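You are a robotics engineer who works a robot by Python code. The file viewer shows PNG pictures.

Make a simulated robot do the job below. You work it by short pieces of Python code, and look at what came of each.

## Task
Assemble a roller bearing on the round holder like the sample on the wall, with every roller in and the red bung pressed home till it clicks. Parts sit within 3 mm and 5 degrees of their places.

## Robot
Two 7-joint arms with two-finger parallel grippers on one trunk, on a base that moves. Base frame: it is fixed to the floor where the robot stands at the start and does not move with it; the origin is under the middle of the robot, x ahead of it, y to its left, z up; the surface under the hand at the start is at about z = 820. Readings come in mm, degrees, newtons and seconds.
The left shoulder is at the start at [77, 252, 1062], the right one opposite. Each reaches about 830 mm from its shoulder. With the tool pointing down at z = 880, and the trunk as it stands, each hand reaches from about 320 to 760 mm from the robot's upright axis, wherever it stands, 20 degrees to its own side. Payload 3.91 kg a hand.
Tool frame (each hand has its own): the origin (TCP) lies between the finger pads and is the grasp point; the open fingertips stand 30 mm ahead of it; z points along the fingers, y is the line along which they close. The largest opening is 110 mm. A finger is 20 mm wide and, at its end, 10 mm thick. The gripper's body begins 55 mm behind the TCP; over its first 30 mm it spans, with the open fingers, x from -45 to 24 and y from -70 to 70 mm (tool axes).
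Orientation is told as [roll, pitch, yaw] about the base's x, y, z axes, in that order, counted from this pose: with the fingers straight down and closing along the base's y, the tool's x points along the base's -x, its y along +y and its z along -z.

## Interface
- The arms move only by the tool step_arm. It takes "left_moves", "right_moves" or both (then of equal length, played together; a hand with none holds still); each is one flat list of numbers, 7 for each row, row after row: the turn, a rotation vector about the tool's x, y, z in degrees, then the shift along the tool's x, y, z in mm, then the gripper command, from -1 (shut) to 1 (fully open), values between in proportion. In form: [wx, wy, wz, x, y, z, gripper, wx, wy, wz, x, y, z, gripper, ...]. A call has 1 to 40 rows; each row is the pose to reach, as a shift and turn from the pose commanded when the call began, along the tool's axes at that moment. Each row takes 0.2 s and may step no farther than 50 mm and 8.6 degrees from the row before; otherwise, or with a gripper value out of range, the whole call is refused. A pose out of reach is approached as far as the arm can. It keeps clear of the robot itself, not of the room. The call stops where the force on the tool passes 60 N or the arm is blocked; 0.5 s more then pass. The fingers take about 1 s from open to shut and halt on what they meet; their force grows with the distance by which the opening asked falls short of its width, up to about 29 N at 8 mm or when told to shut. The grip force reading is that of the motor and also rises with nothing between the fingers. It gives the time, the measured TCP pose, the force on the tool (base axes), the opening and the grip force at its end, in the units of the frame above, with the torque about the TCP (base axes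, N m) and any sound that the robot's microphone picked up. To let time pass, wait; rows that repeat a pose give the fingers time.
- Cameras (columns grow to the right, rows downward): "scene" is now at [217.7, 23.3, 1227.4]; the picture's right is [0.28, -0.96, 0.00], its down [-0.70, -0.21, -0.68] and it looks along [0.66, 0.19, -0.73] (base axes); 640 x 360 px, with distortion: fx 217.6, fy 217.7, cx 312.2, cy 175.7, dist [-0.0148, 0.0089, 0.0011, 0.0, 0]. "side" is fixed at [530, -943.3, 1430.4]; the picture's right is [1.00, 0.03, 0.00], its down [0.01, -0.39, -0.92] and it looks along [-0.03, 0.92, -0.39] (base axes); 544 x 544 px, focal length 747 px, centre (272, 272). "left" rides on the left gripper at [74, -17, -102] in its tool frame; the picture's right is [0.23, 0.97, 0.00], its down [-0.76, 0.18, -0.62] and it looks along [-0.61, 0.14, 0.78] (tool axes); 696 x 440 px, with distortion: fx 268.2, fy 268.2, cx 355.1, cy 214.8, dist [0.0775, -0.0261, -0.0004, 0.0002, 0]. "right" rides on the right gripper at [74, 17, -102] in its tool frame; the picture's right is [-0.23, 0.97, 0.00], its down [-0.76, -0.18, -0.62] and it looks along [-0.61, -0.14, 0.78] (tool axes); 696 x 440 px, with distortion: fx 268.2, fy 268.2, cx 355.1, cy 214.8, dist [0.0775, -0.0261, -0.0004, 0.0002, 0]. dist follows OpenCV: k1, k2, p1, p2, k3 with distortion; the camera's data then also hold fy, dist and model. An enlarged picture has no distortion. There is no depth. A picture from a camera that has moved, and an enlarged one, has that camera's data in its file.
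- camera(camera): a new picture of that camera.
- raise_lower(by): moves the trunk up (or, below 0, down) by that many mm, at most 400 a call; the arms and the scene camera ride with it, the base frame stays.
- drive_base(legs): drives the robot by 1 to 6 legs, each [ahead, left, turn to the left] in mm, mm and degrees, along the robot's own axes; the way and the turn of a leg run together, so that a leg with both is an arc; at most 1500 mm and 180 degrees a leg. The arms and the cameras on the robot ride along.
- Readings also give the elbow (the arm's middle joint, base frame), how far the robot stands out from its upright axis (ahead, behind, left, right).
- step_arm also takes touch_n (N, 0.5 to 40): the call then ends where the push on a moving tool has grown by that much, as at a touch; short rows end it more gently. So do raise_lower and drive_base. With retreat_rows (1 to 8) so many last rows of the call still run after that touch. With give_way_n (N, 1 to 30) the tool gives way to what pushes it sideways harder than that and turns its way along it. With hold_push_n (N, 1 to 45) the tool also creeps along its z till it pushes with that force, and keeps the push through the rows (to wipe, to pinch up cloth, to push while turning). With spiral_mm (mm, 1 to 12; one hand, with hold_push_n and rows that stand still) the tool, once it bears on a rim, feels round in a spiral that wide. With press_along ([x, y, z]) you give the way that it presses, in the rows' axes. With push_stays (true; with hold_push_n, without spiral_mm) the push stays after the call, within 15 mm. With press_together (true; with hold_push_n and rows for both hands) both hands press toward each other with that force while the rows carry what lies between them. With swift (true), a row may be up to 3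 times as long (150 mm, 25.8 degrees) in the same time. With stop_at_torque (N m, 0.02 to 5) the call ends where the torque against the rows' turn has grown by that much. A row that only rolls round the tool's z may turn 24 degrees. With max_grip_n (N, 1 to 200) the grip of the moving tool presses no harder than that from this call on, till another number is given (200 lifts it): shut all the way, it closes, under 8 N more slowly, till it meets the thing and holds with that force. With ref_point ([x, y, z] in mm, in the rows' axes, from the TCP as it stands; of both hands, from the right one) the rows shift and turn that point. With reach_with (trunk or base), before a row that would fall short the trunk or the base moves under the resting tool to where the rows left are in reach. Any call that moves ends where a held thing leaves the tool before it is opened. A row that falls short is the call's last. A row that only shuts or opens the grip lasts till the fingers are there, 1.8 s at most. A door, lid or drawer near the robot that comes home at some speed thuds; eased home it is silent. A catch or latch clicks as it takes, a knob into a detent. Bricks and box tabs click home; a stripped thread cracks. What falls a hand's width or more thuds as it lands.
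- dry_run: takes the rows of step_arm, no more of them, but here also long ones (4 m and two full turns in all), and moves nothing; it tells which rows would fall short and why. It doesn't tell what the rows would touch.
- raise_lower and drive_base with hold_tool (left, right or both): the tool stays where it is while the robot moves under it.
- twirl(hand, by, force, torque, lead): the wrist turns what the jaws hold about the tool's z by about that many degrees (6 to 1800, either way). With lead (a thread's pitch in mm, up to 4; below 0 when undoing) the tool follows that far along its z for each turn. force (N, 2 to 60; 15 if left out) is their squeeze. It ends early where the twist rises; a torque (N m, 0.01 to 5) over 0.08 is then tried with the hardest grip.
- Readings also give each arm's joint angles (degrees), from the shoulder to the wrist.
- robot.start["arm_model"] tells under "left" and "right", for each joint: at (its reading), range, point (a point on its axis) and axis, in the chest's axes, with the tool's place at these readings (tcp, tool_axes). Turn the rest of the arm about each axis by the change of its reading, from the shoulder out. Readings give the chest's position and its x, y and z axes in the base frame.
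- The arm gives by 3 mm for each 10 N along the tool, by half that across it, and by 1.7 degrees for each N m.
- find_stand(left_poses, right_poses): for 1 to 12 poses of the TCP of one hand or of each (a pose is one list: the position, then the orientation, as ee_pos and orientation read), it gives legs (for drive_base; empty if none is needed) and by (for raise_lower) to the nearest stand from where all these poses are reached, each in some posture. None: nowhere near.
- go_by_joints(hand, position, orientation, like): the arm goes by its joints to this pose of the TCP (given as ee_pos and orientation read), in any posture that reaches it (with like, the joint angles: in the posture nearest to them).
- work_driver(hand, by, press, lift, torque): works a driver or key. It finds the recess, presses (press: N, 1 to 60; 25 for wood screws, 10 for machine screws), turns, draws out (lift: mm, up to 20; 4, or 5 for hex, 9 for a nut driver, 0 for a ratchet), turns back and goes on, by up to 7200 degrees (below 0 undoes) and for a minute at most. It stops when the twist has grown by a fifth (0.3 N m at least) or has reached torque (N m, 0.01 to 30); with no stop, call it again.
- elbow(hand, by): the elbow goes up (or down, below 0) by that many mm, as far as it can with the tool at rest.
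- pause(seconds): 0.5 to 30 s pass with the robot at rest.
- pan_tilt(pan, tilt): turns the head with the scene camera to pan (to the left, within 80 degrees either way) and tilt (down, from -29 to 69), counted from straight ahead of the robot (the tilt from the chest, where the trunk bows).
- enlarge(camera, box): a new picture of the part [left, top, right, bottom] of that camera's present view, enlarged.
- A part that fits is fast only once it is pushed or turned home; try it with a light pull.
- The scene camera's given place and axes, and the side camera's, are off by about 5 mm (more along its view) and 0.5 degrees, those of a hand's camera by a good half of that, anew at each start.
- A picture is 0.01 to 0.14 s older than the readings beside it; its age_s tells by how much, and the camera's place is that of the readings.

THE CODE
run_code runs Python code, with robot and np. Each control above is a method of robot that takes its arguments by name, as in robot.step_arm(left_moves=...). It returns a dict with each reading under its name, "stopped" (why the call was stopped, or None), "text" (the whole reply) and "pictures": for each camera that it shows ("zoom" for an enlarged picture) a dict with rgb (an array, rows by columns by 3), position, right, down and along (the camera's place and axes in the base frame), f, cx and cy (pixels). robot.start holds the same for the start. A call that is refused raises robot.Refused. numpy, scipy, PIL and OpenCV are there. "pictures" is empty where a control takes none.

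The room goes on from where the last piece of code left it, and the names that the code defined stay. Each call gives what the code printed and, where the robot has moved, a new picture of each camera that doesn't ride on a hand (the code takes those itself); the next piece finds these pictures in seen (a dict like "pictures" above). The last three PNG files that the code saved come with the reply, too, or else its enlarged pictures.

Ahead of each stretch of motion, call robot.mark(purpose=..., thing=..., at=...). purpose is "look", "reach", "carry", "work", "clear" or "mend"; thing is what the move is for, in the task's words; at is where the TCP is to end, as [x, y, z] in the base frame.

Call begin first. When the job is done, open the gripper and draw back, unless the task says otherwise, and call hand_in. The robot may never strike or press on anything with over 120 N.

Request:
begin()

```text
The code runs in /workdir/runs/start0.
time_s: 0.0
left_ee_pos: [351.7, 299.0, 1096.5]
left_orientation: [-0.1, 0.0, 0.0]
left_wrist_force: [0.3, 0.2, -0.2]
left_ft_torque: [-0.03, -0.01, -0.03]
left_gripper_width: 109.8
left_finger_force: 0.0
left_joint angles: [22.4, 124.5, 40.1, 122.9, 133.0, -91.4, 48.9]
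left_elbow: [134.3, 514.0, 1258.3]
right_ee_pos: [428.9, -49.6, 1166.1]
right_orientation: [0.1, 0.0, -0.1]
right_wrist_force: [0.8, -0.7, 0.3]
right_ft_torque: [-0.02, 0.01, 0.04]
right_gripper_width: 110.1
right_finger_force: 0.1
right_joint angles: [147.9, 15.9, -70.4, 88.2, -63.5, 115.2, -97.2]
right_elbow: [366.9, -316.3, 1212.8]
trunk travel left (down, up): [-325.0, 190.0]
robot x, y, heading: [-0.9, -0.0, 0.3]
stands out: [478.0, 312.0, 595.0, 388.0]
chest position: [59.7, 1.1, 1072.5]
chest axes: [[0.8455, 0.0, -0.5339], [0.0, 1.0, 0.0], [0.5339, 0.0, 0.8455]]
head pan, tilt: [16.5, 46.8]
at 0 s; pictures: scene, side
```

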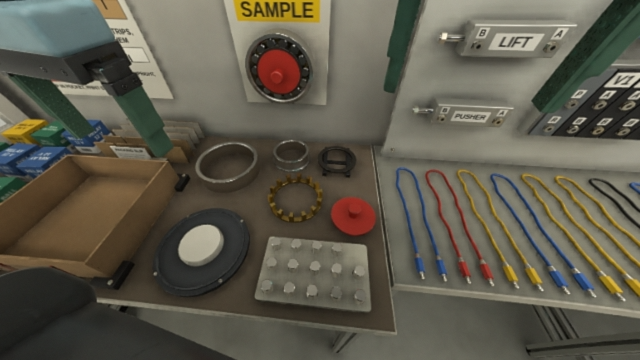

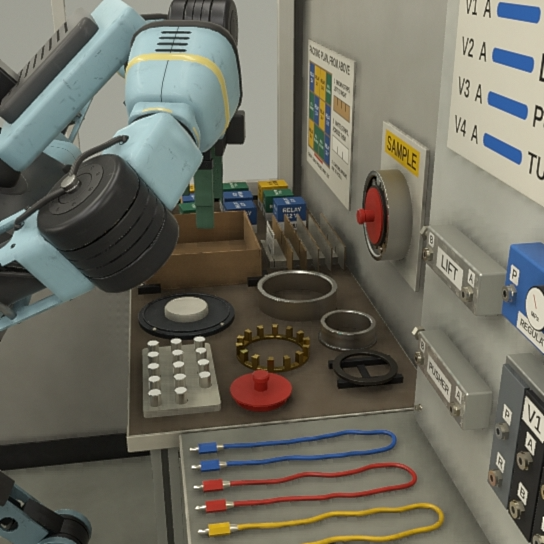

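```python
from PIL import Image
import cv2, json
print(robot.start.keys())
for k,v in robot.start['pictures'].items():
    print(k,{a:b for a,b in v.items() if a!='rgb'})
print(robot.start['arm_model'])
def sv(p,name):
    Image.fromarray(np.asarray(p['rgb']).astype(np.uint8)).save(name)
Z={}
for n,c,b in [('a','scene',[230,20,330,110]),('b','scene',[180,125,390,245]),('c','side',[220,255,420,420])]:
    r=robot.enlarge(camera=c,box=b); p=r['pictures']['zoom']; Z[n]=p
    print({a:b for a,b in p.items() if a!='rgb'}, p['rgb'].shape)
    sv(p,n+'.png')
```

```text
dict_keys(['stopped', 'text', 'time_s', 'left_ee_pos', 'left_orientation', 'left_wrist_force', 'left_ft_torque', 'left_gripper_width', 'left_finger_force', 'left_joint angles', 'left_elbow', 'right_ee_pos', 'right_orientation', 'right_wrist_force', 'right_ft_torque', 'right_gripper_width', 'right_finger_force', 'right_joint angles', 'right_elbow', 'trunk travel left (down, up)', 'robot x, y, heading', 'stands out', 'chest position', 'chest axes', 'head pan, tilt', 'pictures', 'arm_model'])
scene {'position': array([ 217.7,   23.3, 1227.4]), 'right': array([ 0.2842, -0.9588,  0.    ]), 'down': array([-0.6987, -0.2071, -0.6848]), 'along': array([ 0.6565,  0.1946, -0.7288]), 'f': 217.6, 'cx': 312.2, 'cy': 175.7, 'fy': 217.7, 'dist': array([-0.0148,  0.0089,  0.0011,  0.    ,  0.    ]), 'model': 'radial', 'age_s': 0.045}
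right {'position': array([ 356.8,  -32.2, 1269.1]), 'right': array([0.2296, 0.9733, 0.0013]), 'down': array([ 0.7609, -0.1804,  0.6233]), 'along': array([ 0.6069, -0.1421, -0.782 ]), 'f': 268.2, 'cx': 355.1, 'cy': 214.8, 'fy': 268.2, 'dist': array([ 0.0775, -0.0261, -0.0004,  0.0002,  0.    ]), 'model': 'radial', 'age_s': 0.049}
left {'position': array([ 279.5,  281.8, 1200.2]), 'right': array([-2.273e-01,  9.739e-01,  2.000e-04]), 'down': array([0.7622, 0.1777, 0.6224]), 'along': array([ 0.606 ,  0.1416, -0.7828]), 'f': 268.2, 'cx': 355.1, 'cy': 214.8, 'fy': 268.2, 'dist': array([ 0.0775, -0.0261, -0.0004,  0.0002,  0.    ]), 'model': 'radial', 'age_s': 0.045}
side {'position': array([ 530. , -943.3, 1430.4]), 'right': array([0.9996, 0.029 , 0.    ]), 'down': array([ 0.0113, -0.3907, -0.9205]), 'along': array([-0.0267,  0.9201, -0.3909]), 'f': 747.3, 'cx': 272.0, 'cy': 272.0, 'age_s': 0.042}
{'left': {'at': [22.42, 124.52, 40.08, 122.91, 133.01, -91.45, 48.95], 'range': [[-66.0, 170.0], [-23.0, 147.0], [-147.0, 147.0], [2.0, 144.0], [-164.0, 164.0], [-115.0, 115.0], [-172.0, 172.0]], 'point': [[20.0, 182.0, 0.0], [20.0, 252.0, 0.0], [-1.6, 334.3, 52.3], [-36.8, 515.3, 197.8], [19.3, 456.0, 260.3], [132.4, 298.5, 338.0], [161.7, 298.4, 291.5]], 'axis': [[0.0, -1.0, 0.0], [0.9244, 0.0, 0.3813], [0.2161, -0.824, -0.5238], [0.8356, 0.4336, -0.3374], [-0.5414, 0.7539, -0.3721], [-0.6379, -0.6567, -0.4023], [-0.5338, 0.0005, 0.8456]], 'slides': [False, False, False, False, False, False, False], 'tcp': [233.8, 298.4, 177.4], 'tool_axes': [[-0.8456, 0.0001, -0.5338], [0.0004, 1.0, -0.0004], [0.5338, -0.0005, -0.8456]]}, 'right': {'at': [147.93, 15.89, -70.43, 88.24, -63.53, 115.17, -97.17], 'range': [[-66.0, 170.0], [-23.0, 147.0], [-147.0, 147.0], [2.0, 144.0], [-164.0, 164.0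], [-115.0, 115.0], [-172.0, 172.0]], 'point': [[20.0, -182.0, 0.0], [20.0, -252.0, 0.0], [71.0, -279.3, 81.4], [185.6, -315.9, 283.1], [188.1, -236.8, 348.6], [160.7, -49.3, 436.6], [190.1, -49.2, 390.1]], 'axis': [[0.0, -1.0, 0.0], [0.8474, 0.0, -0.531], [0.5107, -0.2738, 0.815], [-0.8471, -0.3222, 0.4226], [-0.1311, 0.8974, 0.4213], [-0.8386, 0.1263, -0.5299], [0.5343, 0.0011, -0.8453]], 'slides': [False, False, False, False, False, False, False], 'tcp': [262.3, -49.1, 276.0], 'tool_axes': [[-0.8453, 0.0014, -0.5342], [0.0006, 1.0, 0.0016], [0.5343, 0.0011, -0.8453]]}}
{'position': array([ 217.7,   23.3, 1227.4]), 'right': array([ 0.2842, -0.9588,  0.    ]), 'down': array([-0.6987, -0.2071, -0.6848]), 'along': array([ 0.6565,  0.1946, -0.7288]), 'f': 855.8, 'cx': 447.4, 'cy': 617.3, 'age_s': 0.045} (358, 640, 3)
{'position': array([ 217.7,   23.3, 1227.4]), 'right': array([ 0.2842, -0.9588,  0.    ]), 'down': array([-0.6987, -0.2071, -0.6848]), 'along': array([ 0.6565,  0.1946, -0.7288]), 'f': 647.3, 'cx': 401.5, 'cy': 151.7, 'age_s': 0.045} (358, 640, 3)
{'position': array([ 530. , -943.3, 1430.4]), 'right': array([0.9996, 0.029 , 0.    ]), 'down': array([ 0.0113, -0.3907, -0.9205]), 'along': array([-0.0267,  0.9201, -0.3909]), 'f': 2032.7, 'cx': 141.4, 'cy': 93.8, 'age_s': 0.042} (544, 544, 3)
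at 0 s; pictures: a.png, b.png, c.png
```

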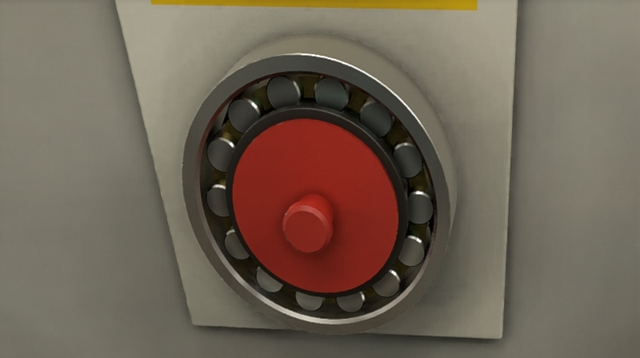

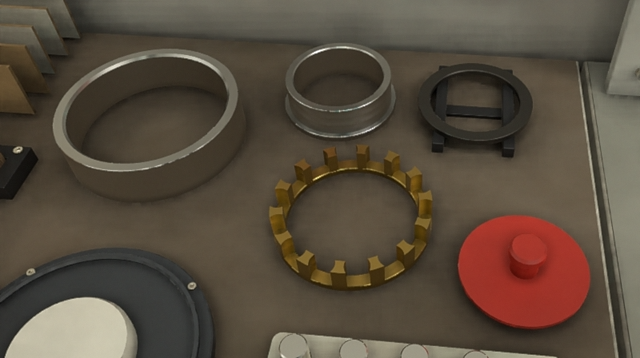

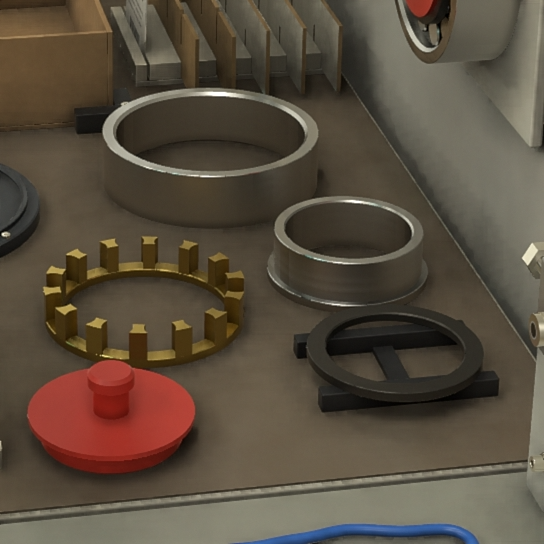

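```python
for n,c,b in [('a','side',[130,280,245,420]),('b','scene',[145,200,380,320]),('c','side',[340,160,430,270])]:
    r=robot.enlarge(camera=c,box=b); p=r['pictures']['zoom']; Z[n+'2']=p
    sv(p,n+'.png')
```

```text
at 0 s; pictures: a.png, b.png, c.png
```

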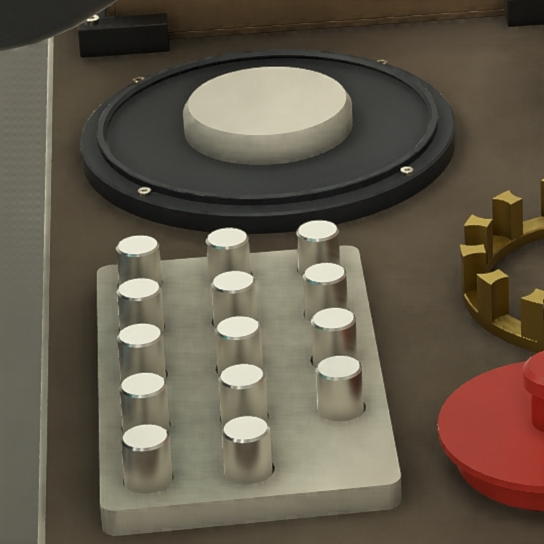

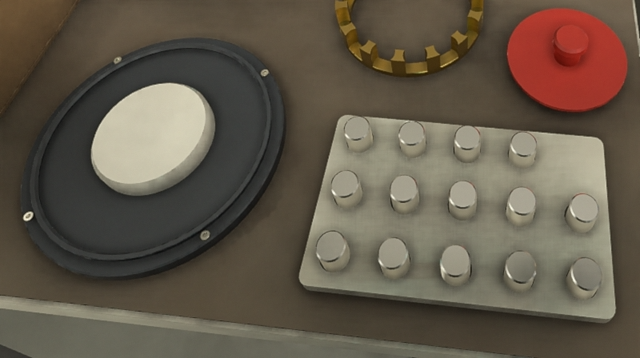

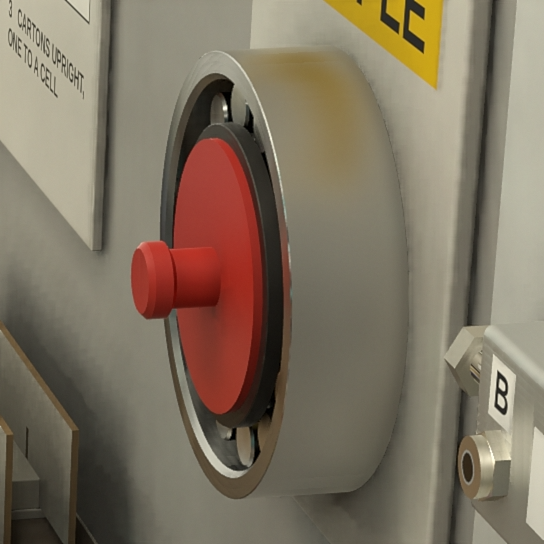

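```python
sv(robot.start['pictures']['left'],'a.png'); sv(robot.start['pictures']['right'],'b.png')
```

```text
at 0 s; pictures: a.png, b.png
```

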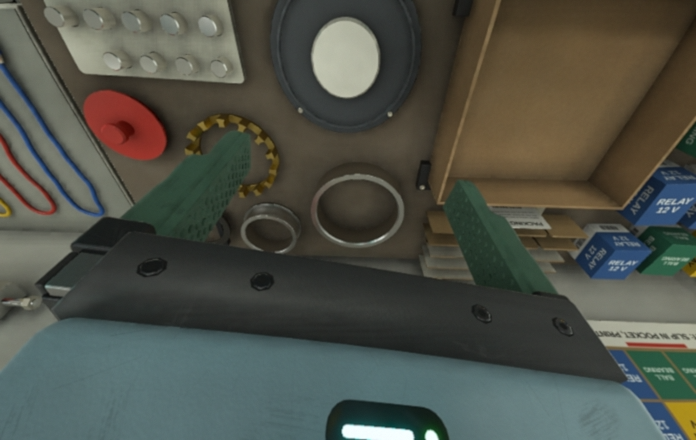

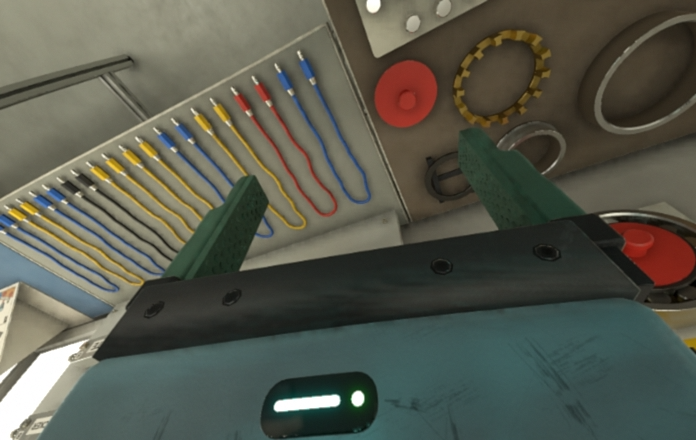

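```python
def ray(p,uv):
    uv=np.atleast_2d(np.array(uv,float))
    if 'dist' in p and p['dist'] is not None:
        K=np.array([[p['f'],0,p['cx']],[0,p.get('fy',p['f']),p['cy']],[0,0,1]])
        n=cv2.undistortPoints(uv.reshape(-1,1,2),K,np.array(p['dist'],float)).reshape(-1,2)
    else:
        n=(uv-[p['cx'],p['cy']])/p['f']
    d=n[:,:1]*p['right']+n[:,1:]*p['down']+p['along']
    return d/np.linalg.norm(d,axis=1,keepdims=True)
def onz(p,uv,z):
    d=ray(p,uv); o=np.array(p['position'])
    return np.squeeze(o+d*((z-o[2])/d[:,2:]))
def proj(p,X):
    X=np.atleast_2d(np.array(X,float))-p['position']
    c=np.stack([X@p['right'],X@p['down'],X@p['along']],1)
    if 'dist' in p and p['dist'] is not None:
        K=np.array([[p['f'],0,p['cx']],[0,p.get('fy',p['f']),p['cy']],[0,0,1]])
        return cv2.projectPoints(c,np.zeros(3),np.zeros(3),K,np.array(p['dist'],float))[0].reshape(-1,2)
    return c[:,:2]/c[:,2:]*p['f']+[p['cx'],p['cy']]
def tri(obs):
    A=np.zeros((3,3));b=np.zeros(3);L=[]
    for p,uv in obs:
        d=ray(p,uv)[0];M=np.eye(3)-np.outer(d,d);A+=M;b+=M@p['position'];L.append((M,p['position']))
    X=np.linalg.solve(A,b)
    return X,[round(float(np.linalg.norm(M@(X-o))),2) for M,o in L]
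def zoom(c,b,name=None,up=1):
    p=robot.enlarge(camera=c,box=[int(round(x)) for x in b])['pictures']['zoom']
    if name:
        im=Image.fromarray(np.asarray(p['rgb']).astype(np.uint8))
        if up!=1: im=im.resize((int(im.width*up),int(im.height*up)),Image.BICUBIC)
        im.save(name)
    return p
np.set_printoptions(precision=2,suppress=True,linewidth=160)
S0=robot.start['pictures']
Z['s1']=zoom('scene',[245,30,315,70],'a.png',1.6)
Z['s2']=zoom('scene',[245,65,315,105],'b.png',1.6)
Z['s3']=zoom('right',[590,200,696,320],'c.png',1.6)
```

```text
at 0 s; pictures: a.png, b.png, c.png
```

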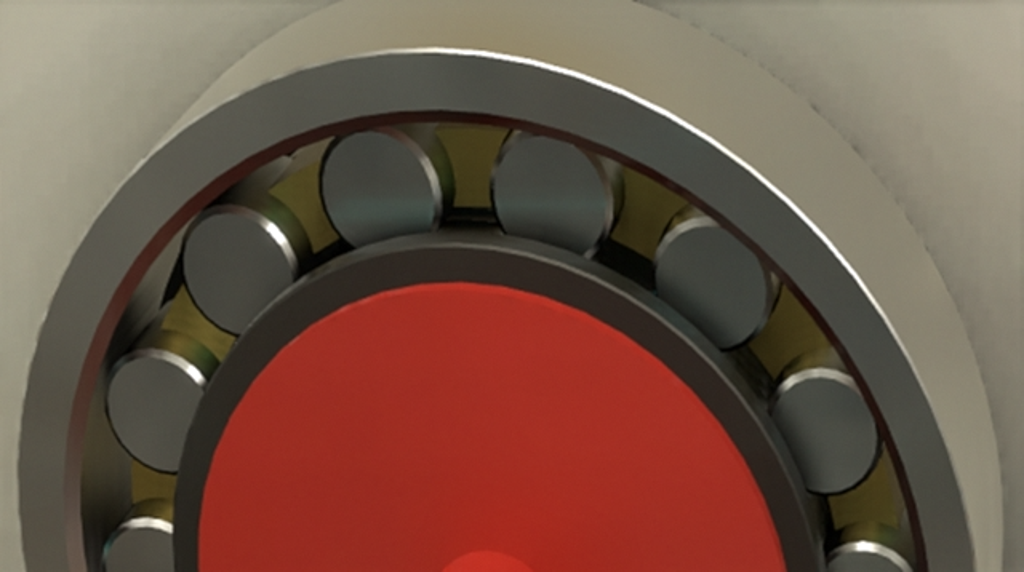

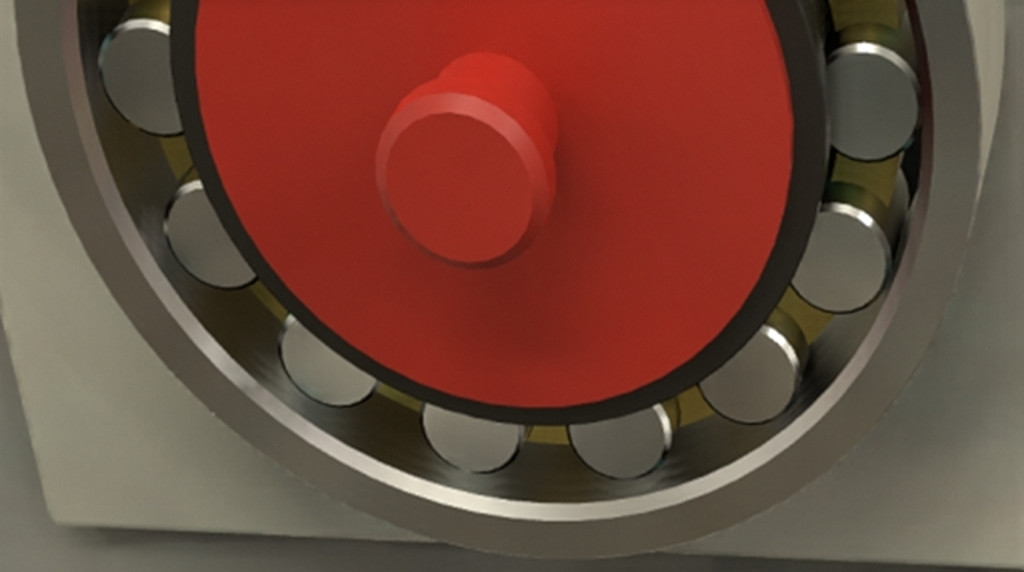

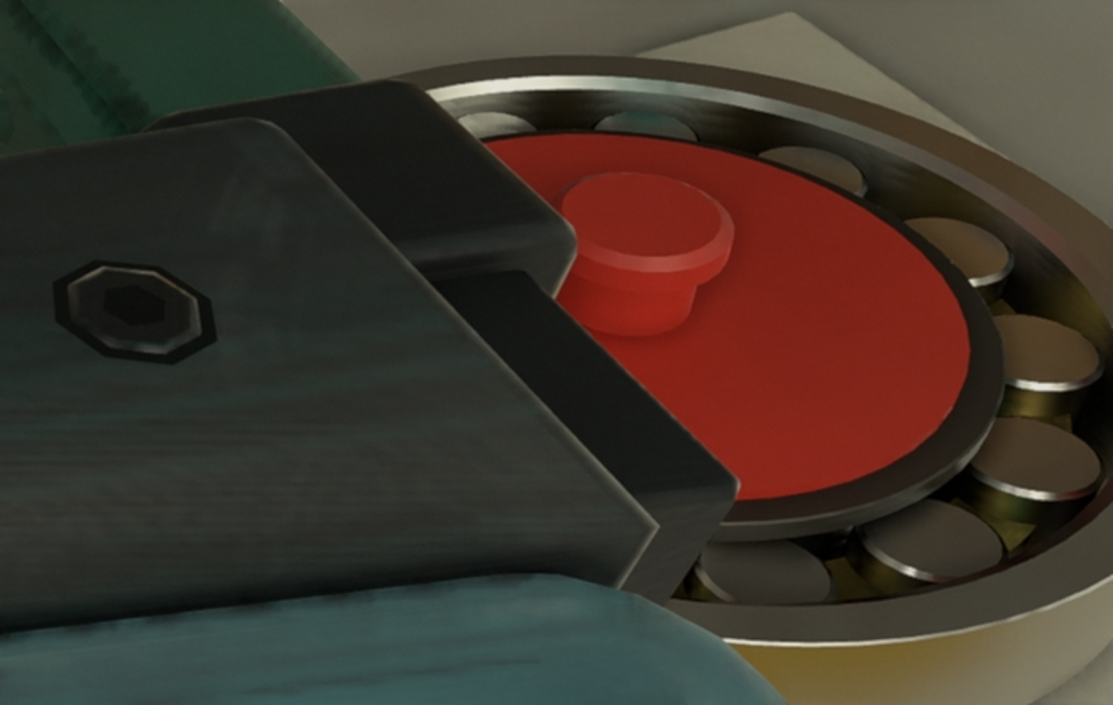

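```python
Z['side_out']=zoom('side',[250,250,345,345],'a.png',1.8)
Z['side_in']=zoom('side',[315,300,407,392],'b.png',1.8)
Z['side_cage']=zoom('side',[225,318,320,413],'c.png',1.8)
```

```text
at 0 s; pictures: a.png, b.png, c.png
```

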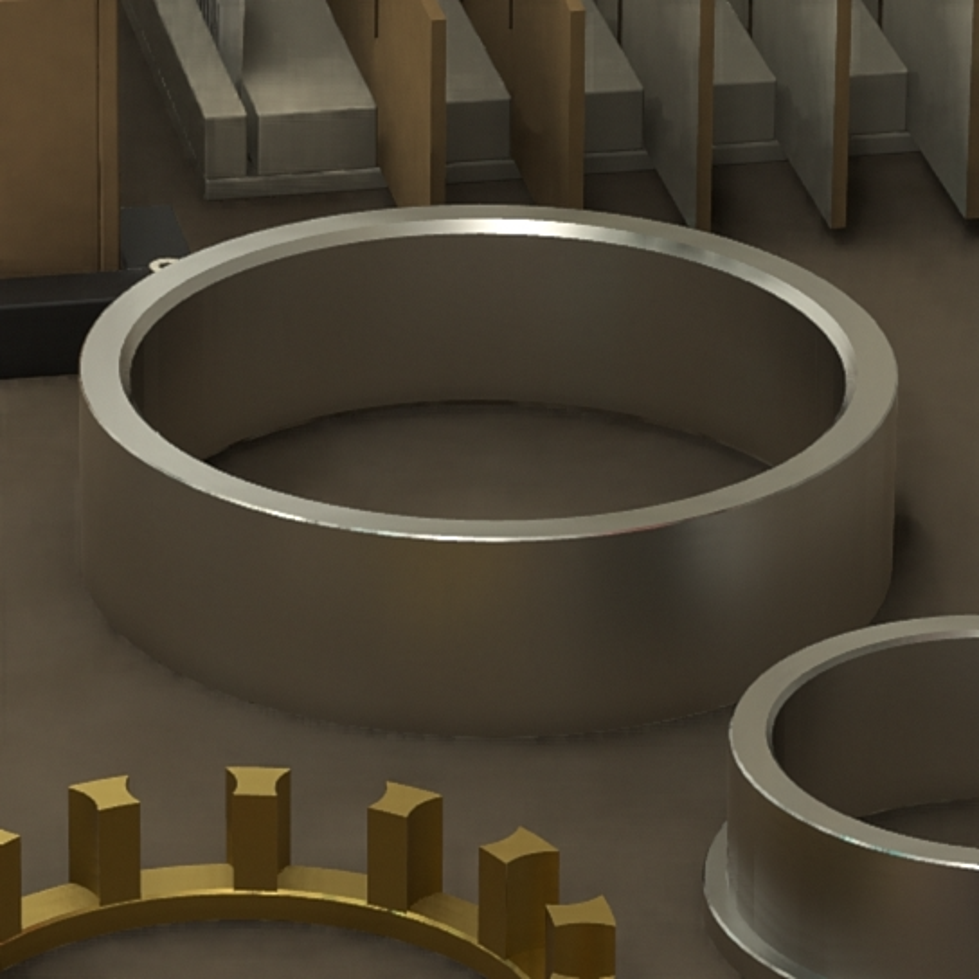

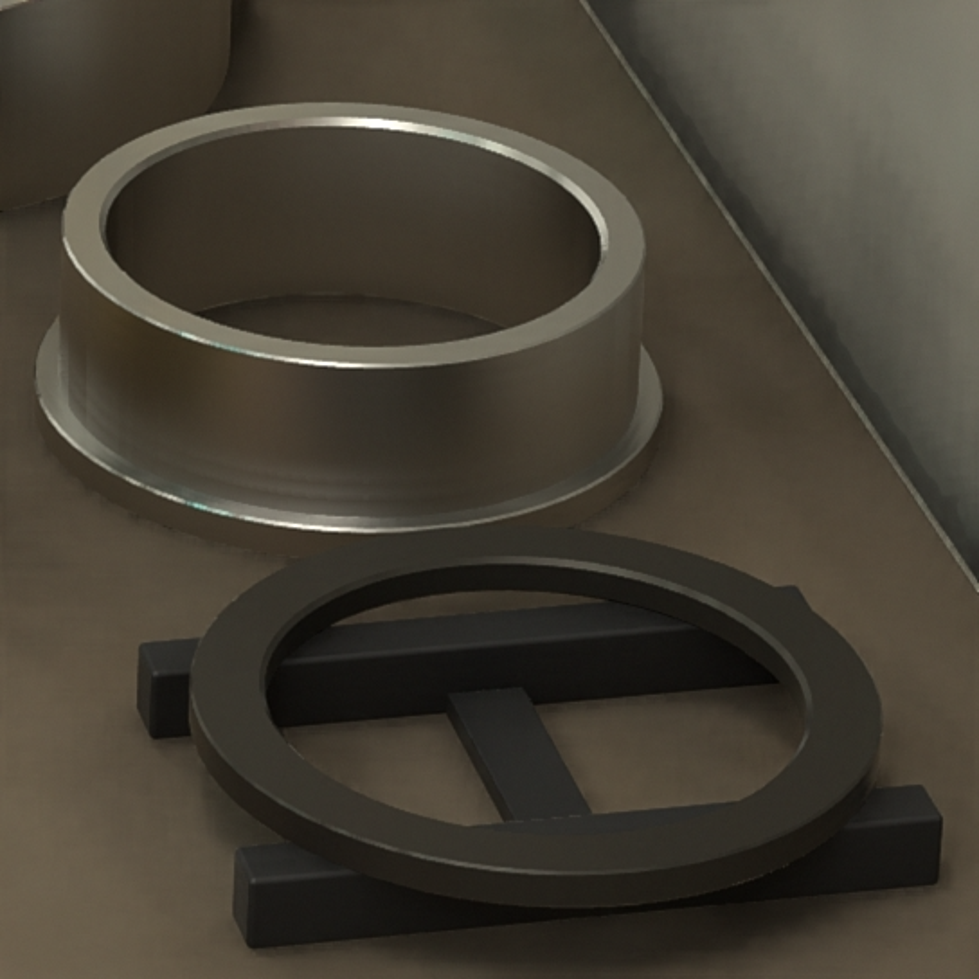

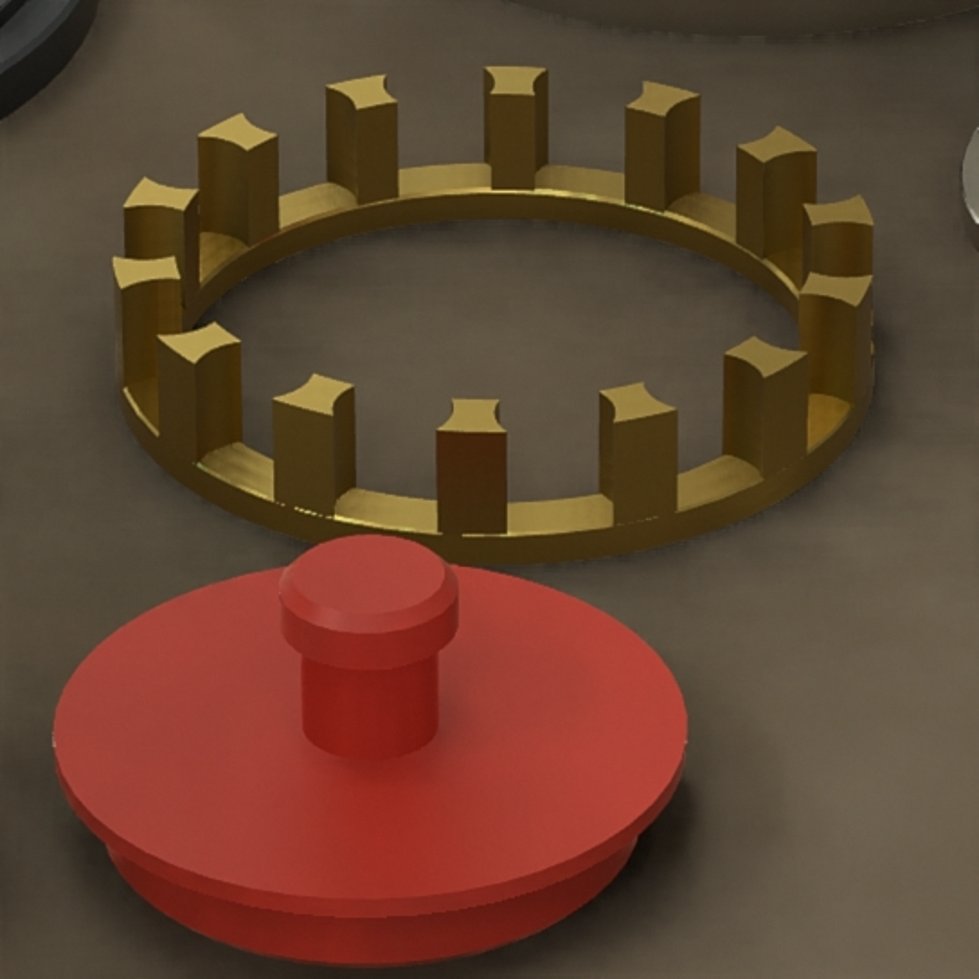

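```python
Z['side_hold']=zoom('side',[135,265,240,370],'a.png',1.8)
Z['side_tray']=zoom('side',[135,330,227,422],'b.png',1.8)
Z['left_hold']=zoom('left',[260,0,430,140],'c.png',1.5)
```

```text
at 0 s; pictures: a.png, b.png, c.png
```

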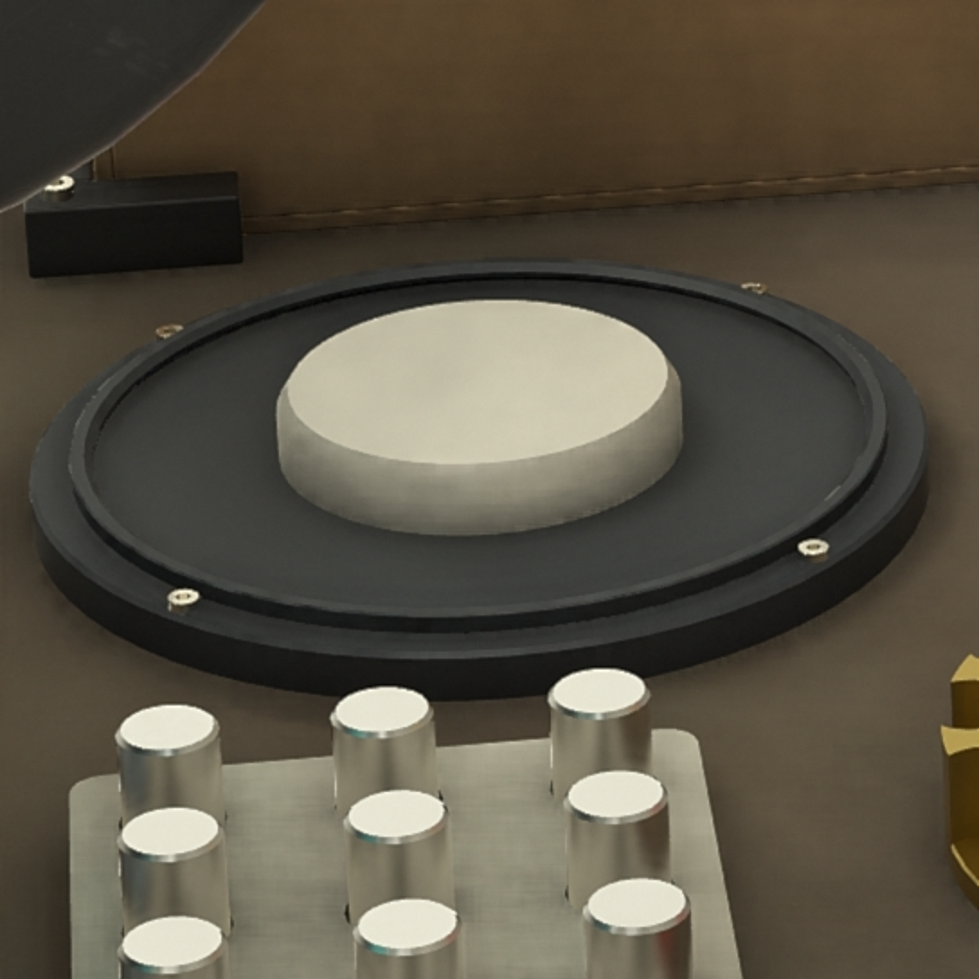

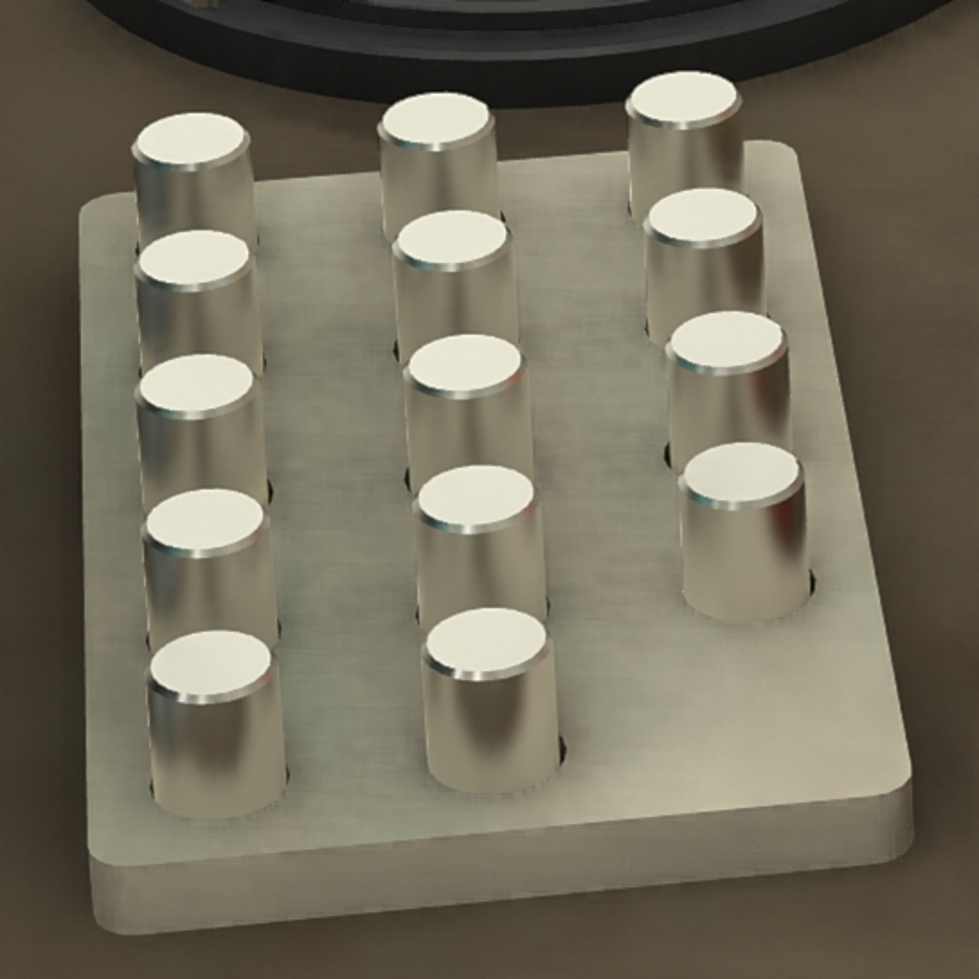

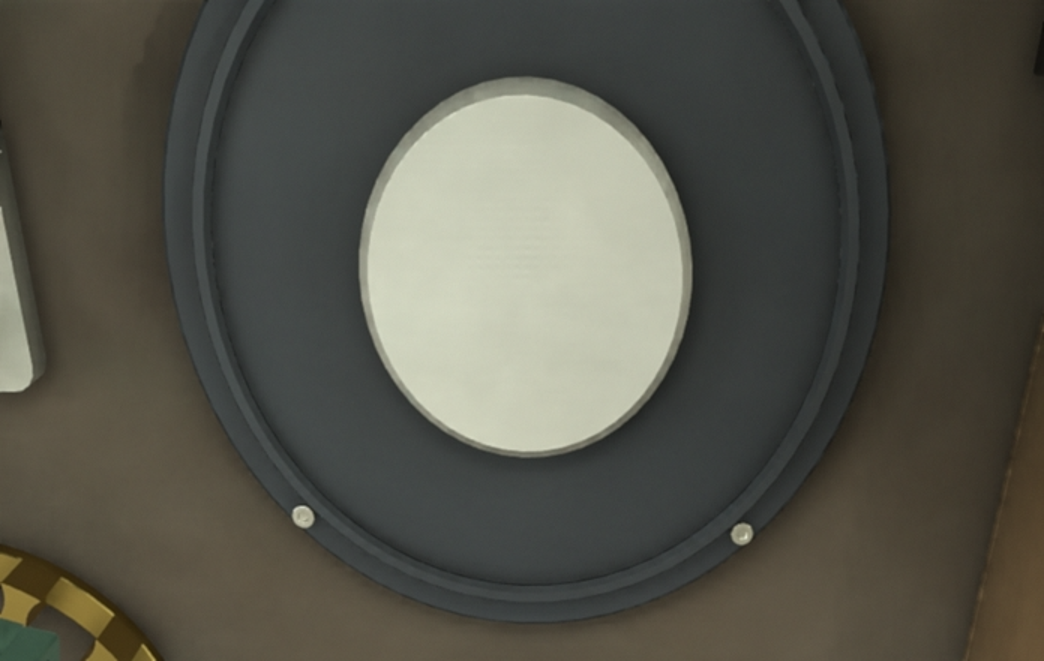

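```python
Z['sc_cage']=zoom('scene',[250,170,345,228],'a.png',1.8)
Z['sc_tray']=zoom('scene',[250,232,375,314],'b.png',1.8)
Z['right_cage']=zoom('right',[445,22,560,132],'c.png',1.5)
```

```text
at 0 s; pictures: a.png, b.png, c.png
```

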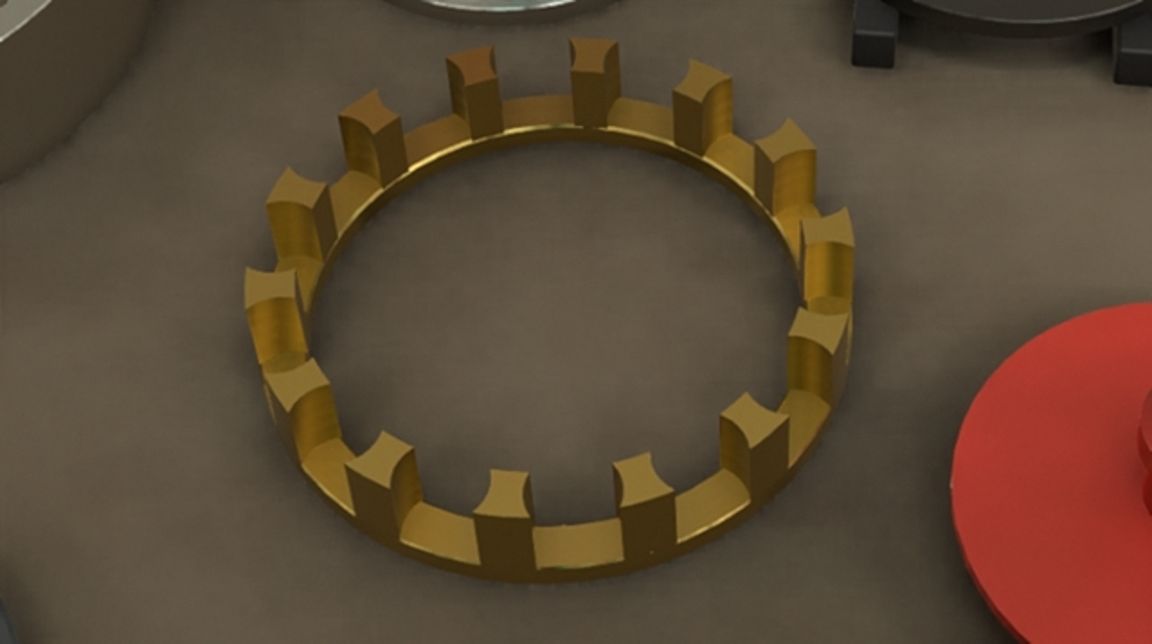

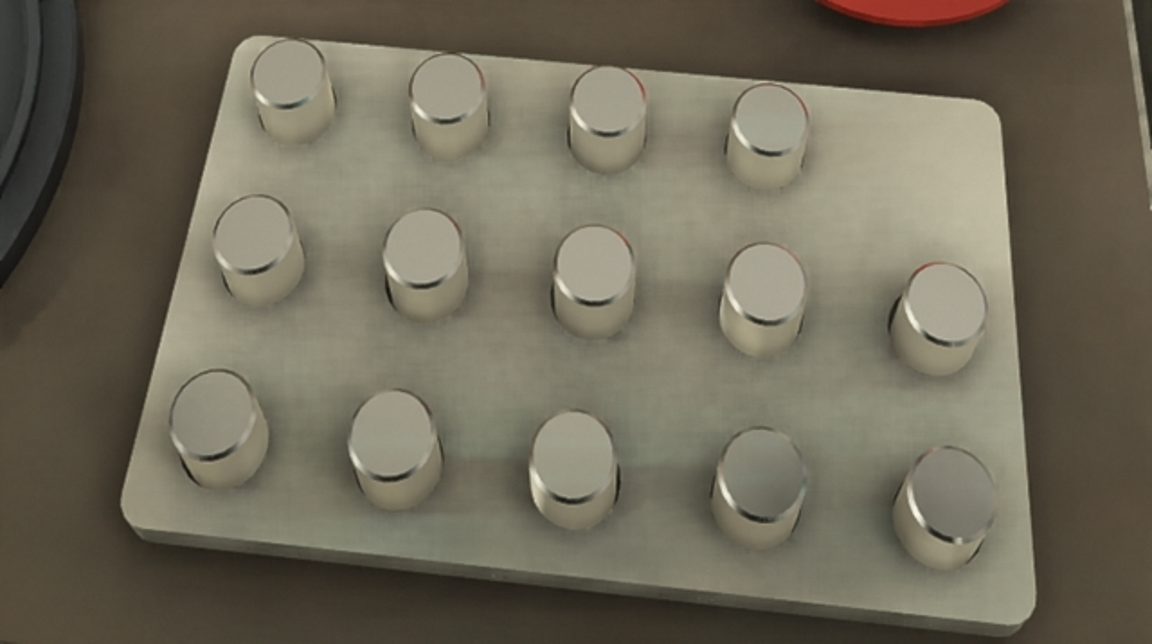

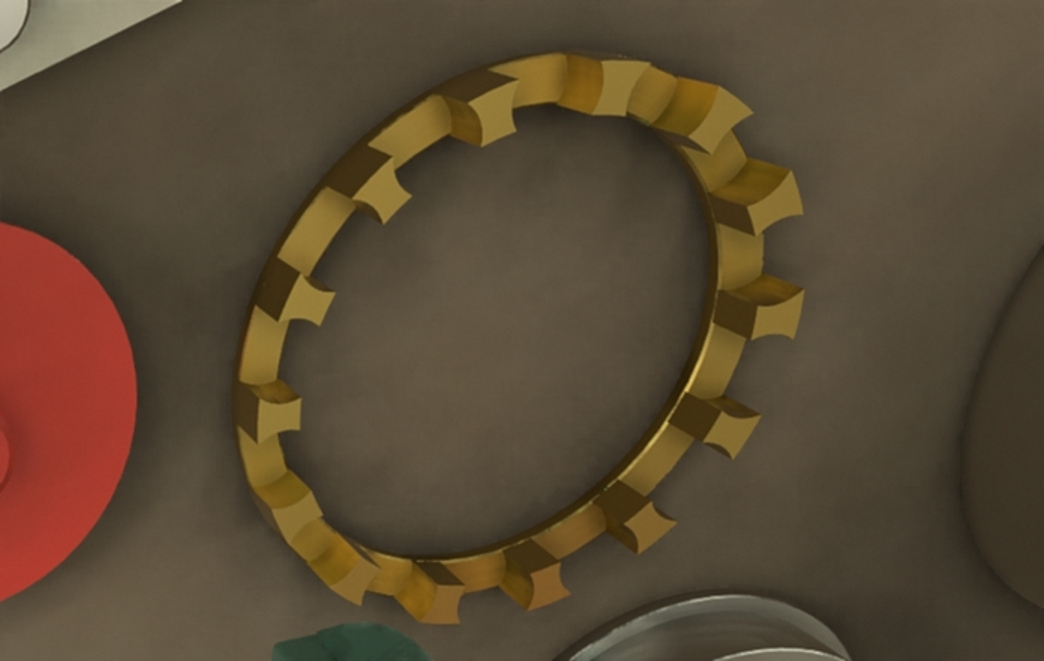

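```python
Z['sc_hold']=zoom('scene',[148,203,256,300],'a.png',1.8)
Z['left_tray']=zoom('left',[40,0,250,90],'b.png',1.5)
Z['left_cage']=zoom('left',[180,108,290,202],'c.png',1.5)
```

```text
at 0 s; pictures: a.png, b.png, c.png
```

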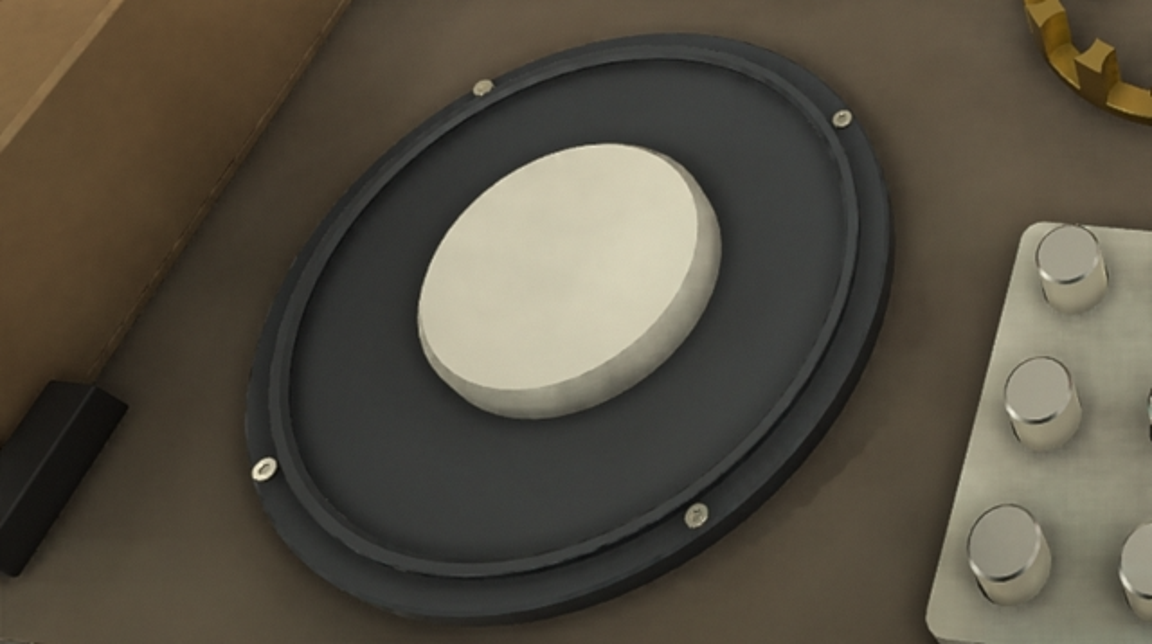

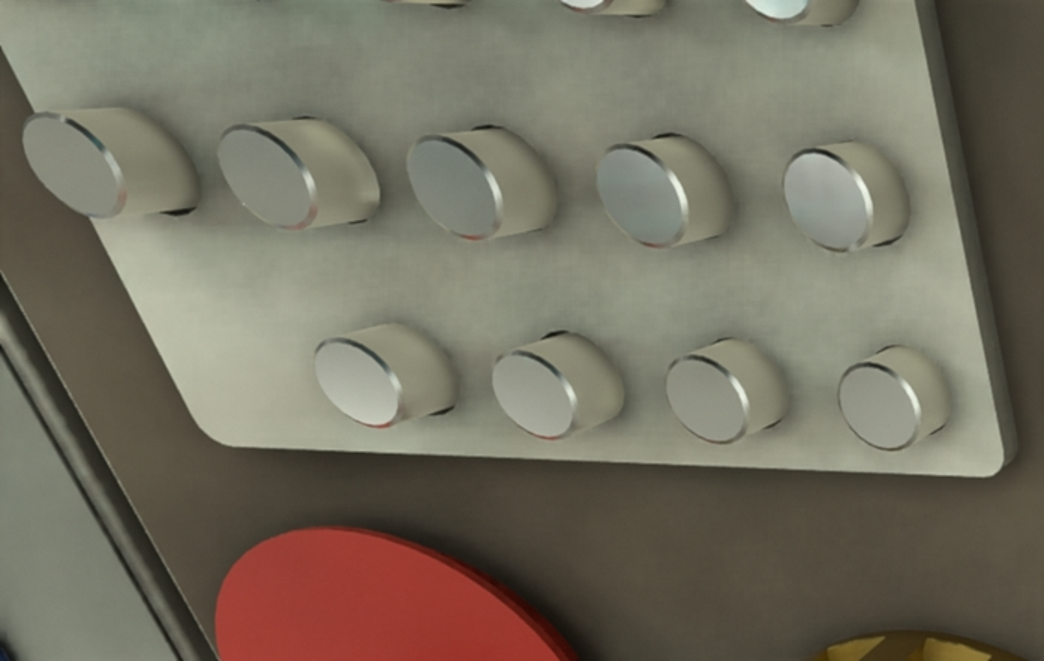

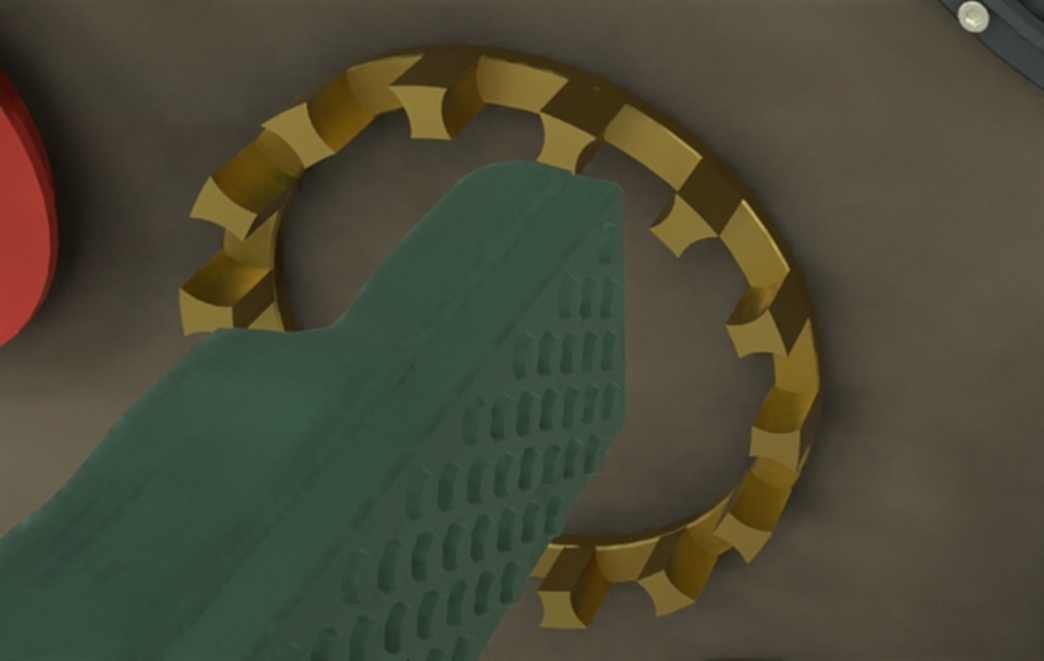

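```python
from scipy.optimize import least_squares
from scipy.spatial.transform import Rotation as Rot
OBS=[] # (cam, pic, id, uv)
def add(cam,key,up,d):
    for k,uv in d.items(): OBS.append((cam,Z[key],k,np.array(uv)/up))
def rows(rr): return {f'r{r}{c}':uv for r,l in rr.items() for c,uv in enumerate(l)}
add('side','side_tray',1.8,rows({0:[(191,138),(194,257),(196,382),(204,518),(211,662)],1:[(436,118),(452,237),(465,362),(476,494),(486,639)],2:[(683,96),(702,214),(727,339),(741,472)]}))
add('scene','sc_tray',1.8,rows({2:[(289,71),(448,86),(608,99),(769,116)],1:[(255,231),(423,245),(594,262),(766,280),(945,302)],0:[(215,411),(393,432),(573,453),(762,472),(951,492)]}))
add('left','left_tray',1.5,rows({1:[(826,200),(640,195),(453,188),(265,176),(72,165)],2:[(878,406),(705,399),(533,394),(356,383)]}))
add('side','side_hold',1.8,dict(s0=(169,330),s1=(754,287),s2=(813,547),s3=(183,596)))
add('scene','sc_hold',1.8,dict(s0=(264,468),s1=(483,87),s2=(842,118),s3=(696,514)))
add('left','left_hold',1.5,dict(s2=(303,516),s1=(742,534)))
sc=[(474,416),(638,402),(766,357),(836,289),(840,214),(777,144),(663,98),(515,80),(362,93),(238,133),(161,195),(147,272),(200,342),(314,394)]
add('side','side_cage',1.8,{f'p{i}':u for i,u in enumerate(sc)})
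for k in ['r10','r14','r20','s1','s2']:
    print(k,tri([(p,uv) for c,p,i,uv in OBS if i==k]))
P0=onz(Z['side_cage'],np.array(sc)/1.8,838)
print(P0.mean(0))
for cam,key,up,l in [('scene','sc_cage',1.8,[(594,54),(703,80),(786,141),(827,230),(819,331),(754,418),(645,479),(505,494),(381,460),(296,384),(271,287),(298,191),(371,111),(472,65)]),
 ('right','right_cage',1.5,[(622,87),(722,117),(777,202),(778,316),(732,434),(649,527),(547,586),(443,605),(356,582),(295,521),(278,418),(307,303),(383,194),(492,111)]),
 ('left','left_cage',1.5,[(422,112),(297,135),(224,208),(684,223),(756,335),(775,448),(743,537),(667,593),(562,611)])]:
    Q=onz(Z[key],np.array(l)/up,838)
    f=least_squares(lambda c:np.hypot(*(Q[:,:2]-c[:2]).T)-c[2],[*Q.mean(0)[:2],48]).x
    Qs=Q[:,:2]-f[:2]+P0.mean(0)[:2]
    D=np.linalg.norm(Qs[:,None]-P0[None,:,:2],axis=2)
    print(cam,f,D.argmin(1),D.min(1))
    add(cam,key,up,{f'p{i}':u for i,u in zip(D.argmin(1),l)})
def corr(p,c):
    q=dict(p);R=Rot.from_rotvec(np.radians(c[3:])).as_matrix()
    q['position']=p['position']+c[:3]
    for a in('right','down','along'): q[a]=R@p[a]
    return q
cams=['side','scene','left','right']; ids=sorted({o[2] for o in OBS})
X0=np.array([tri([(p,uv) for c,p,i,uv in OBS if i==k])[0] for k in ids])
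def res(x):
    C=x[:24].reshape(4,6);X=x[24:].reshape(-1,3);r=[]
    for c,p,i,uv in OBS:
        r+=list((proj(corr(p,C[cams.index(c)]),X[ids.index(i)])[0]-uv)/0.8)
    for j,s in enumerate([1,1,.55,.55]): r+=list(C[j,:3]/(4*s))+list(C[j,3:]/(.4*s))
    for g in 'rsp':
        z=X[[i for i,k in enumerate(ids) if k[0]==g],2]; r+=list((z-z.mean())/0.1)
    return np.array(r)
sol=least_squares(res,np.r_[np.zeros(24),X0.ravel()])
CC=dict(zip(cams,sol.x[:24].reshape(4,6)));XP=dict(zip(ids,sol.x[24:].reshape(-1,3)))
print(CC, np.sqrt(np.mean(sol.fun**2)))
for k in ids: print(k,XP[k])
```

```text
r10 (array([342.04, 135.49, 846.7 ]), [0.98, 1.04, 0.92])
r14 (array([370.72, -14.54, 847.24]), [0.69, 0.92, 1.04])
r20 (array([379.53, 143.28, 847.03]), [1.18, 1.12, 1.13])
s1 (array([386.55, 354.04, 828.38]), [1.89, 1.76, 1.77])
s2 (array([409.11, 236.09, 828.91]), [1.6, 1.29, 1.48])
[499.84 155.76 838.  ]
scene [505.37 148.75  57.7 ] [ 4  3  2  1  0 13 12 11 10  9  8  7  6  5] [1.2  1.57 0.91 1.01 1.34 0.43 0.6  1.7  1.28 1.25 0.57 0.33 0.2  0.29]
right [504.98 151.93  57.76] [10  9  8  7  6  5  4  3  2  1  0 13 12 11] [1.32 1.44 1.18 0.28 0.7  1.12 0.69 1.12 0.91 1.69 0.81 0.3  0.43 1.59]
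left [505.21 148.94  57.9 ] [11 12 13  9  8  7  6  5  4] [1.01 0.93 0.76 1.73 0.97 0.85 0.4  0.48 1.2 ]
{'side': array([ 0.27,  0.16,  5.59, -0.07,  0.19, -0.17]), 'scene': array([1.88, 1.21, 1.42, 0.14, 0.09, 0.1 ]), 'left': array([ 0.62, -0.63, -0.82, -0.26, -0.1 , -0.06]), 'right': array([-1.27,  0.22, -1.3 ,  0.07, -0.14,  0.11])} 0.6191142066497521
p0 [499.48  92.86 845.75]
p1 [524.89  97.55 845.76]
p10 [446.92 164.12 845.75]
p11 [446.08 138.2  845.74]
p12 [456.29 114.96 845.83]
p13 [475.    99.21 845.78]
p2 [544.74 112.46 845.76]
p3 [556.08 134.44 845.79]
p4 [557.15 160.12 845.71]
p5 [547.   183.55 845.75]
p6 [528.17 199.65 845.76]
p7 [503.39 205.67 845.79]
p8 [478.21 200.78 845.79]
p9 [457.94 186.2  845.73]
r00 [305.87 128.79 851.73]
r01 [312.65  92.05 851.72]
r02 [319.31  55.5  851.71]
r03 [326.89  17.94 851.71]
r04 [334.19 -19.22 851.69]
r10 [342.52 136.13 851.71]
r11 [350.25  99.11 851.7 ]
r12 [357.53  62.04 851.71]
r13 [364.22  25.14 851.73]
r14 [370.94 -12.62 851.68]
r20 [379.79 143.83 851.73]
r21 [387.01 106.54 851.73]
r22 [394.75  69.49 851.69]
r23 [401.07  32.13 851.72]
s0 [270.26 329.48 833.82]
s1 [386.92 351.99 833.83]
s2 [409.26 235.54 833.82]
s3 [292.93 213.25 833.81]
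at 0 s; pictures: none, as the robot has not moved
```

```python
Z['sc_out']=zoom('scene',[185,136,275,196],'a.png',1.6)
Z['sc_in']=zoom('scene',[268,132,362,184],'b.png',1.6)
Z['sc_bung']=zoom('scene',[315,192,390,240],'c.png',1.6)
Z['left_out']=zoom('left',[300,155,415,255])
Z['left_in']=zoom('left',[230,195,310,262])
Z['left_bung']=zoom('left',[75,82,175,168])
Z['right_bung']=zoom('right',[365,52,447,136])
Z['right_wash']=zoom('right',[415,140,490,210])
```

```text
at 0 s; pictures: a.png, b.png, c.png
```

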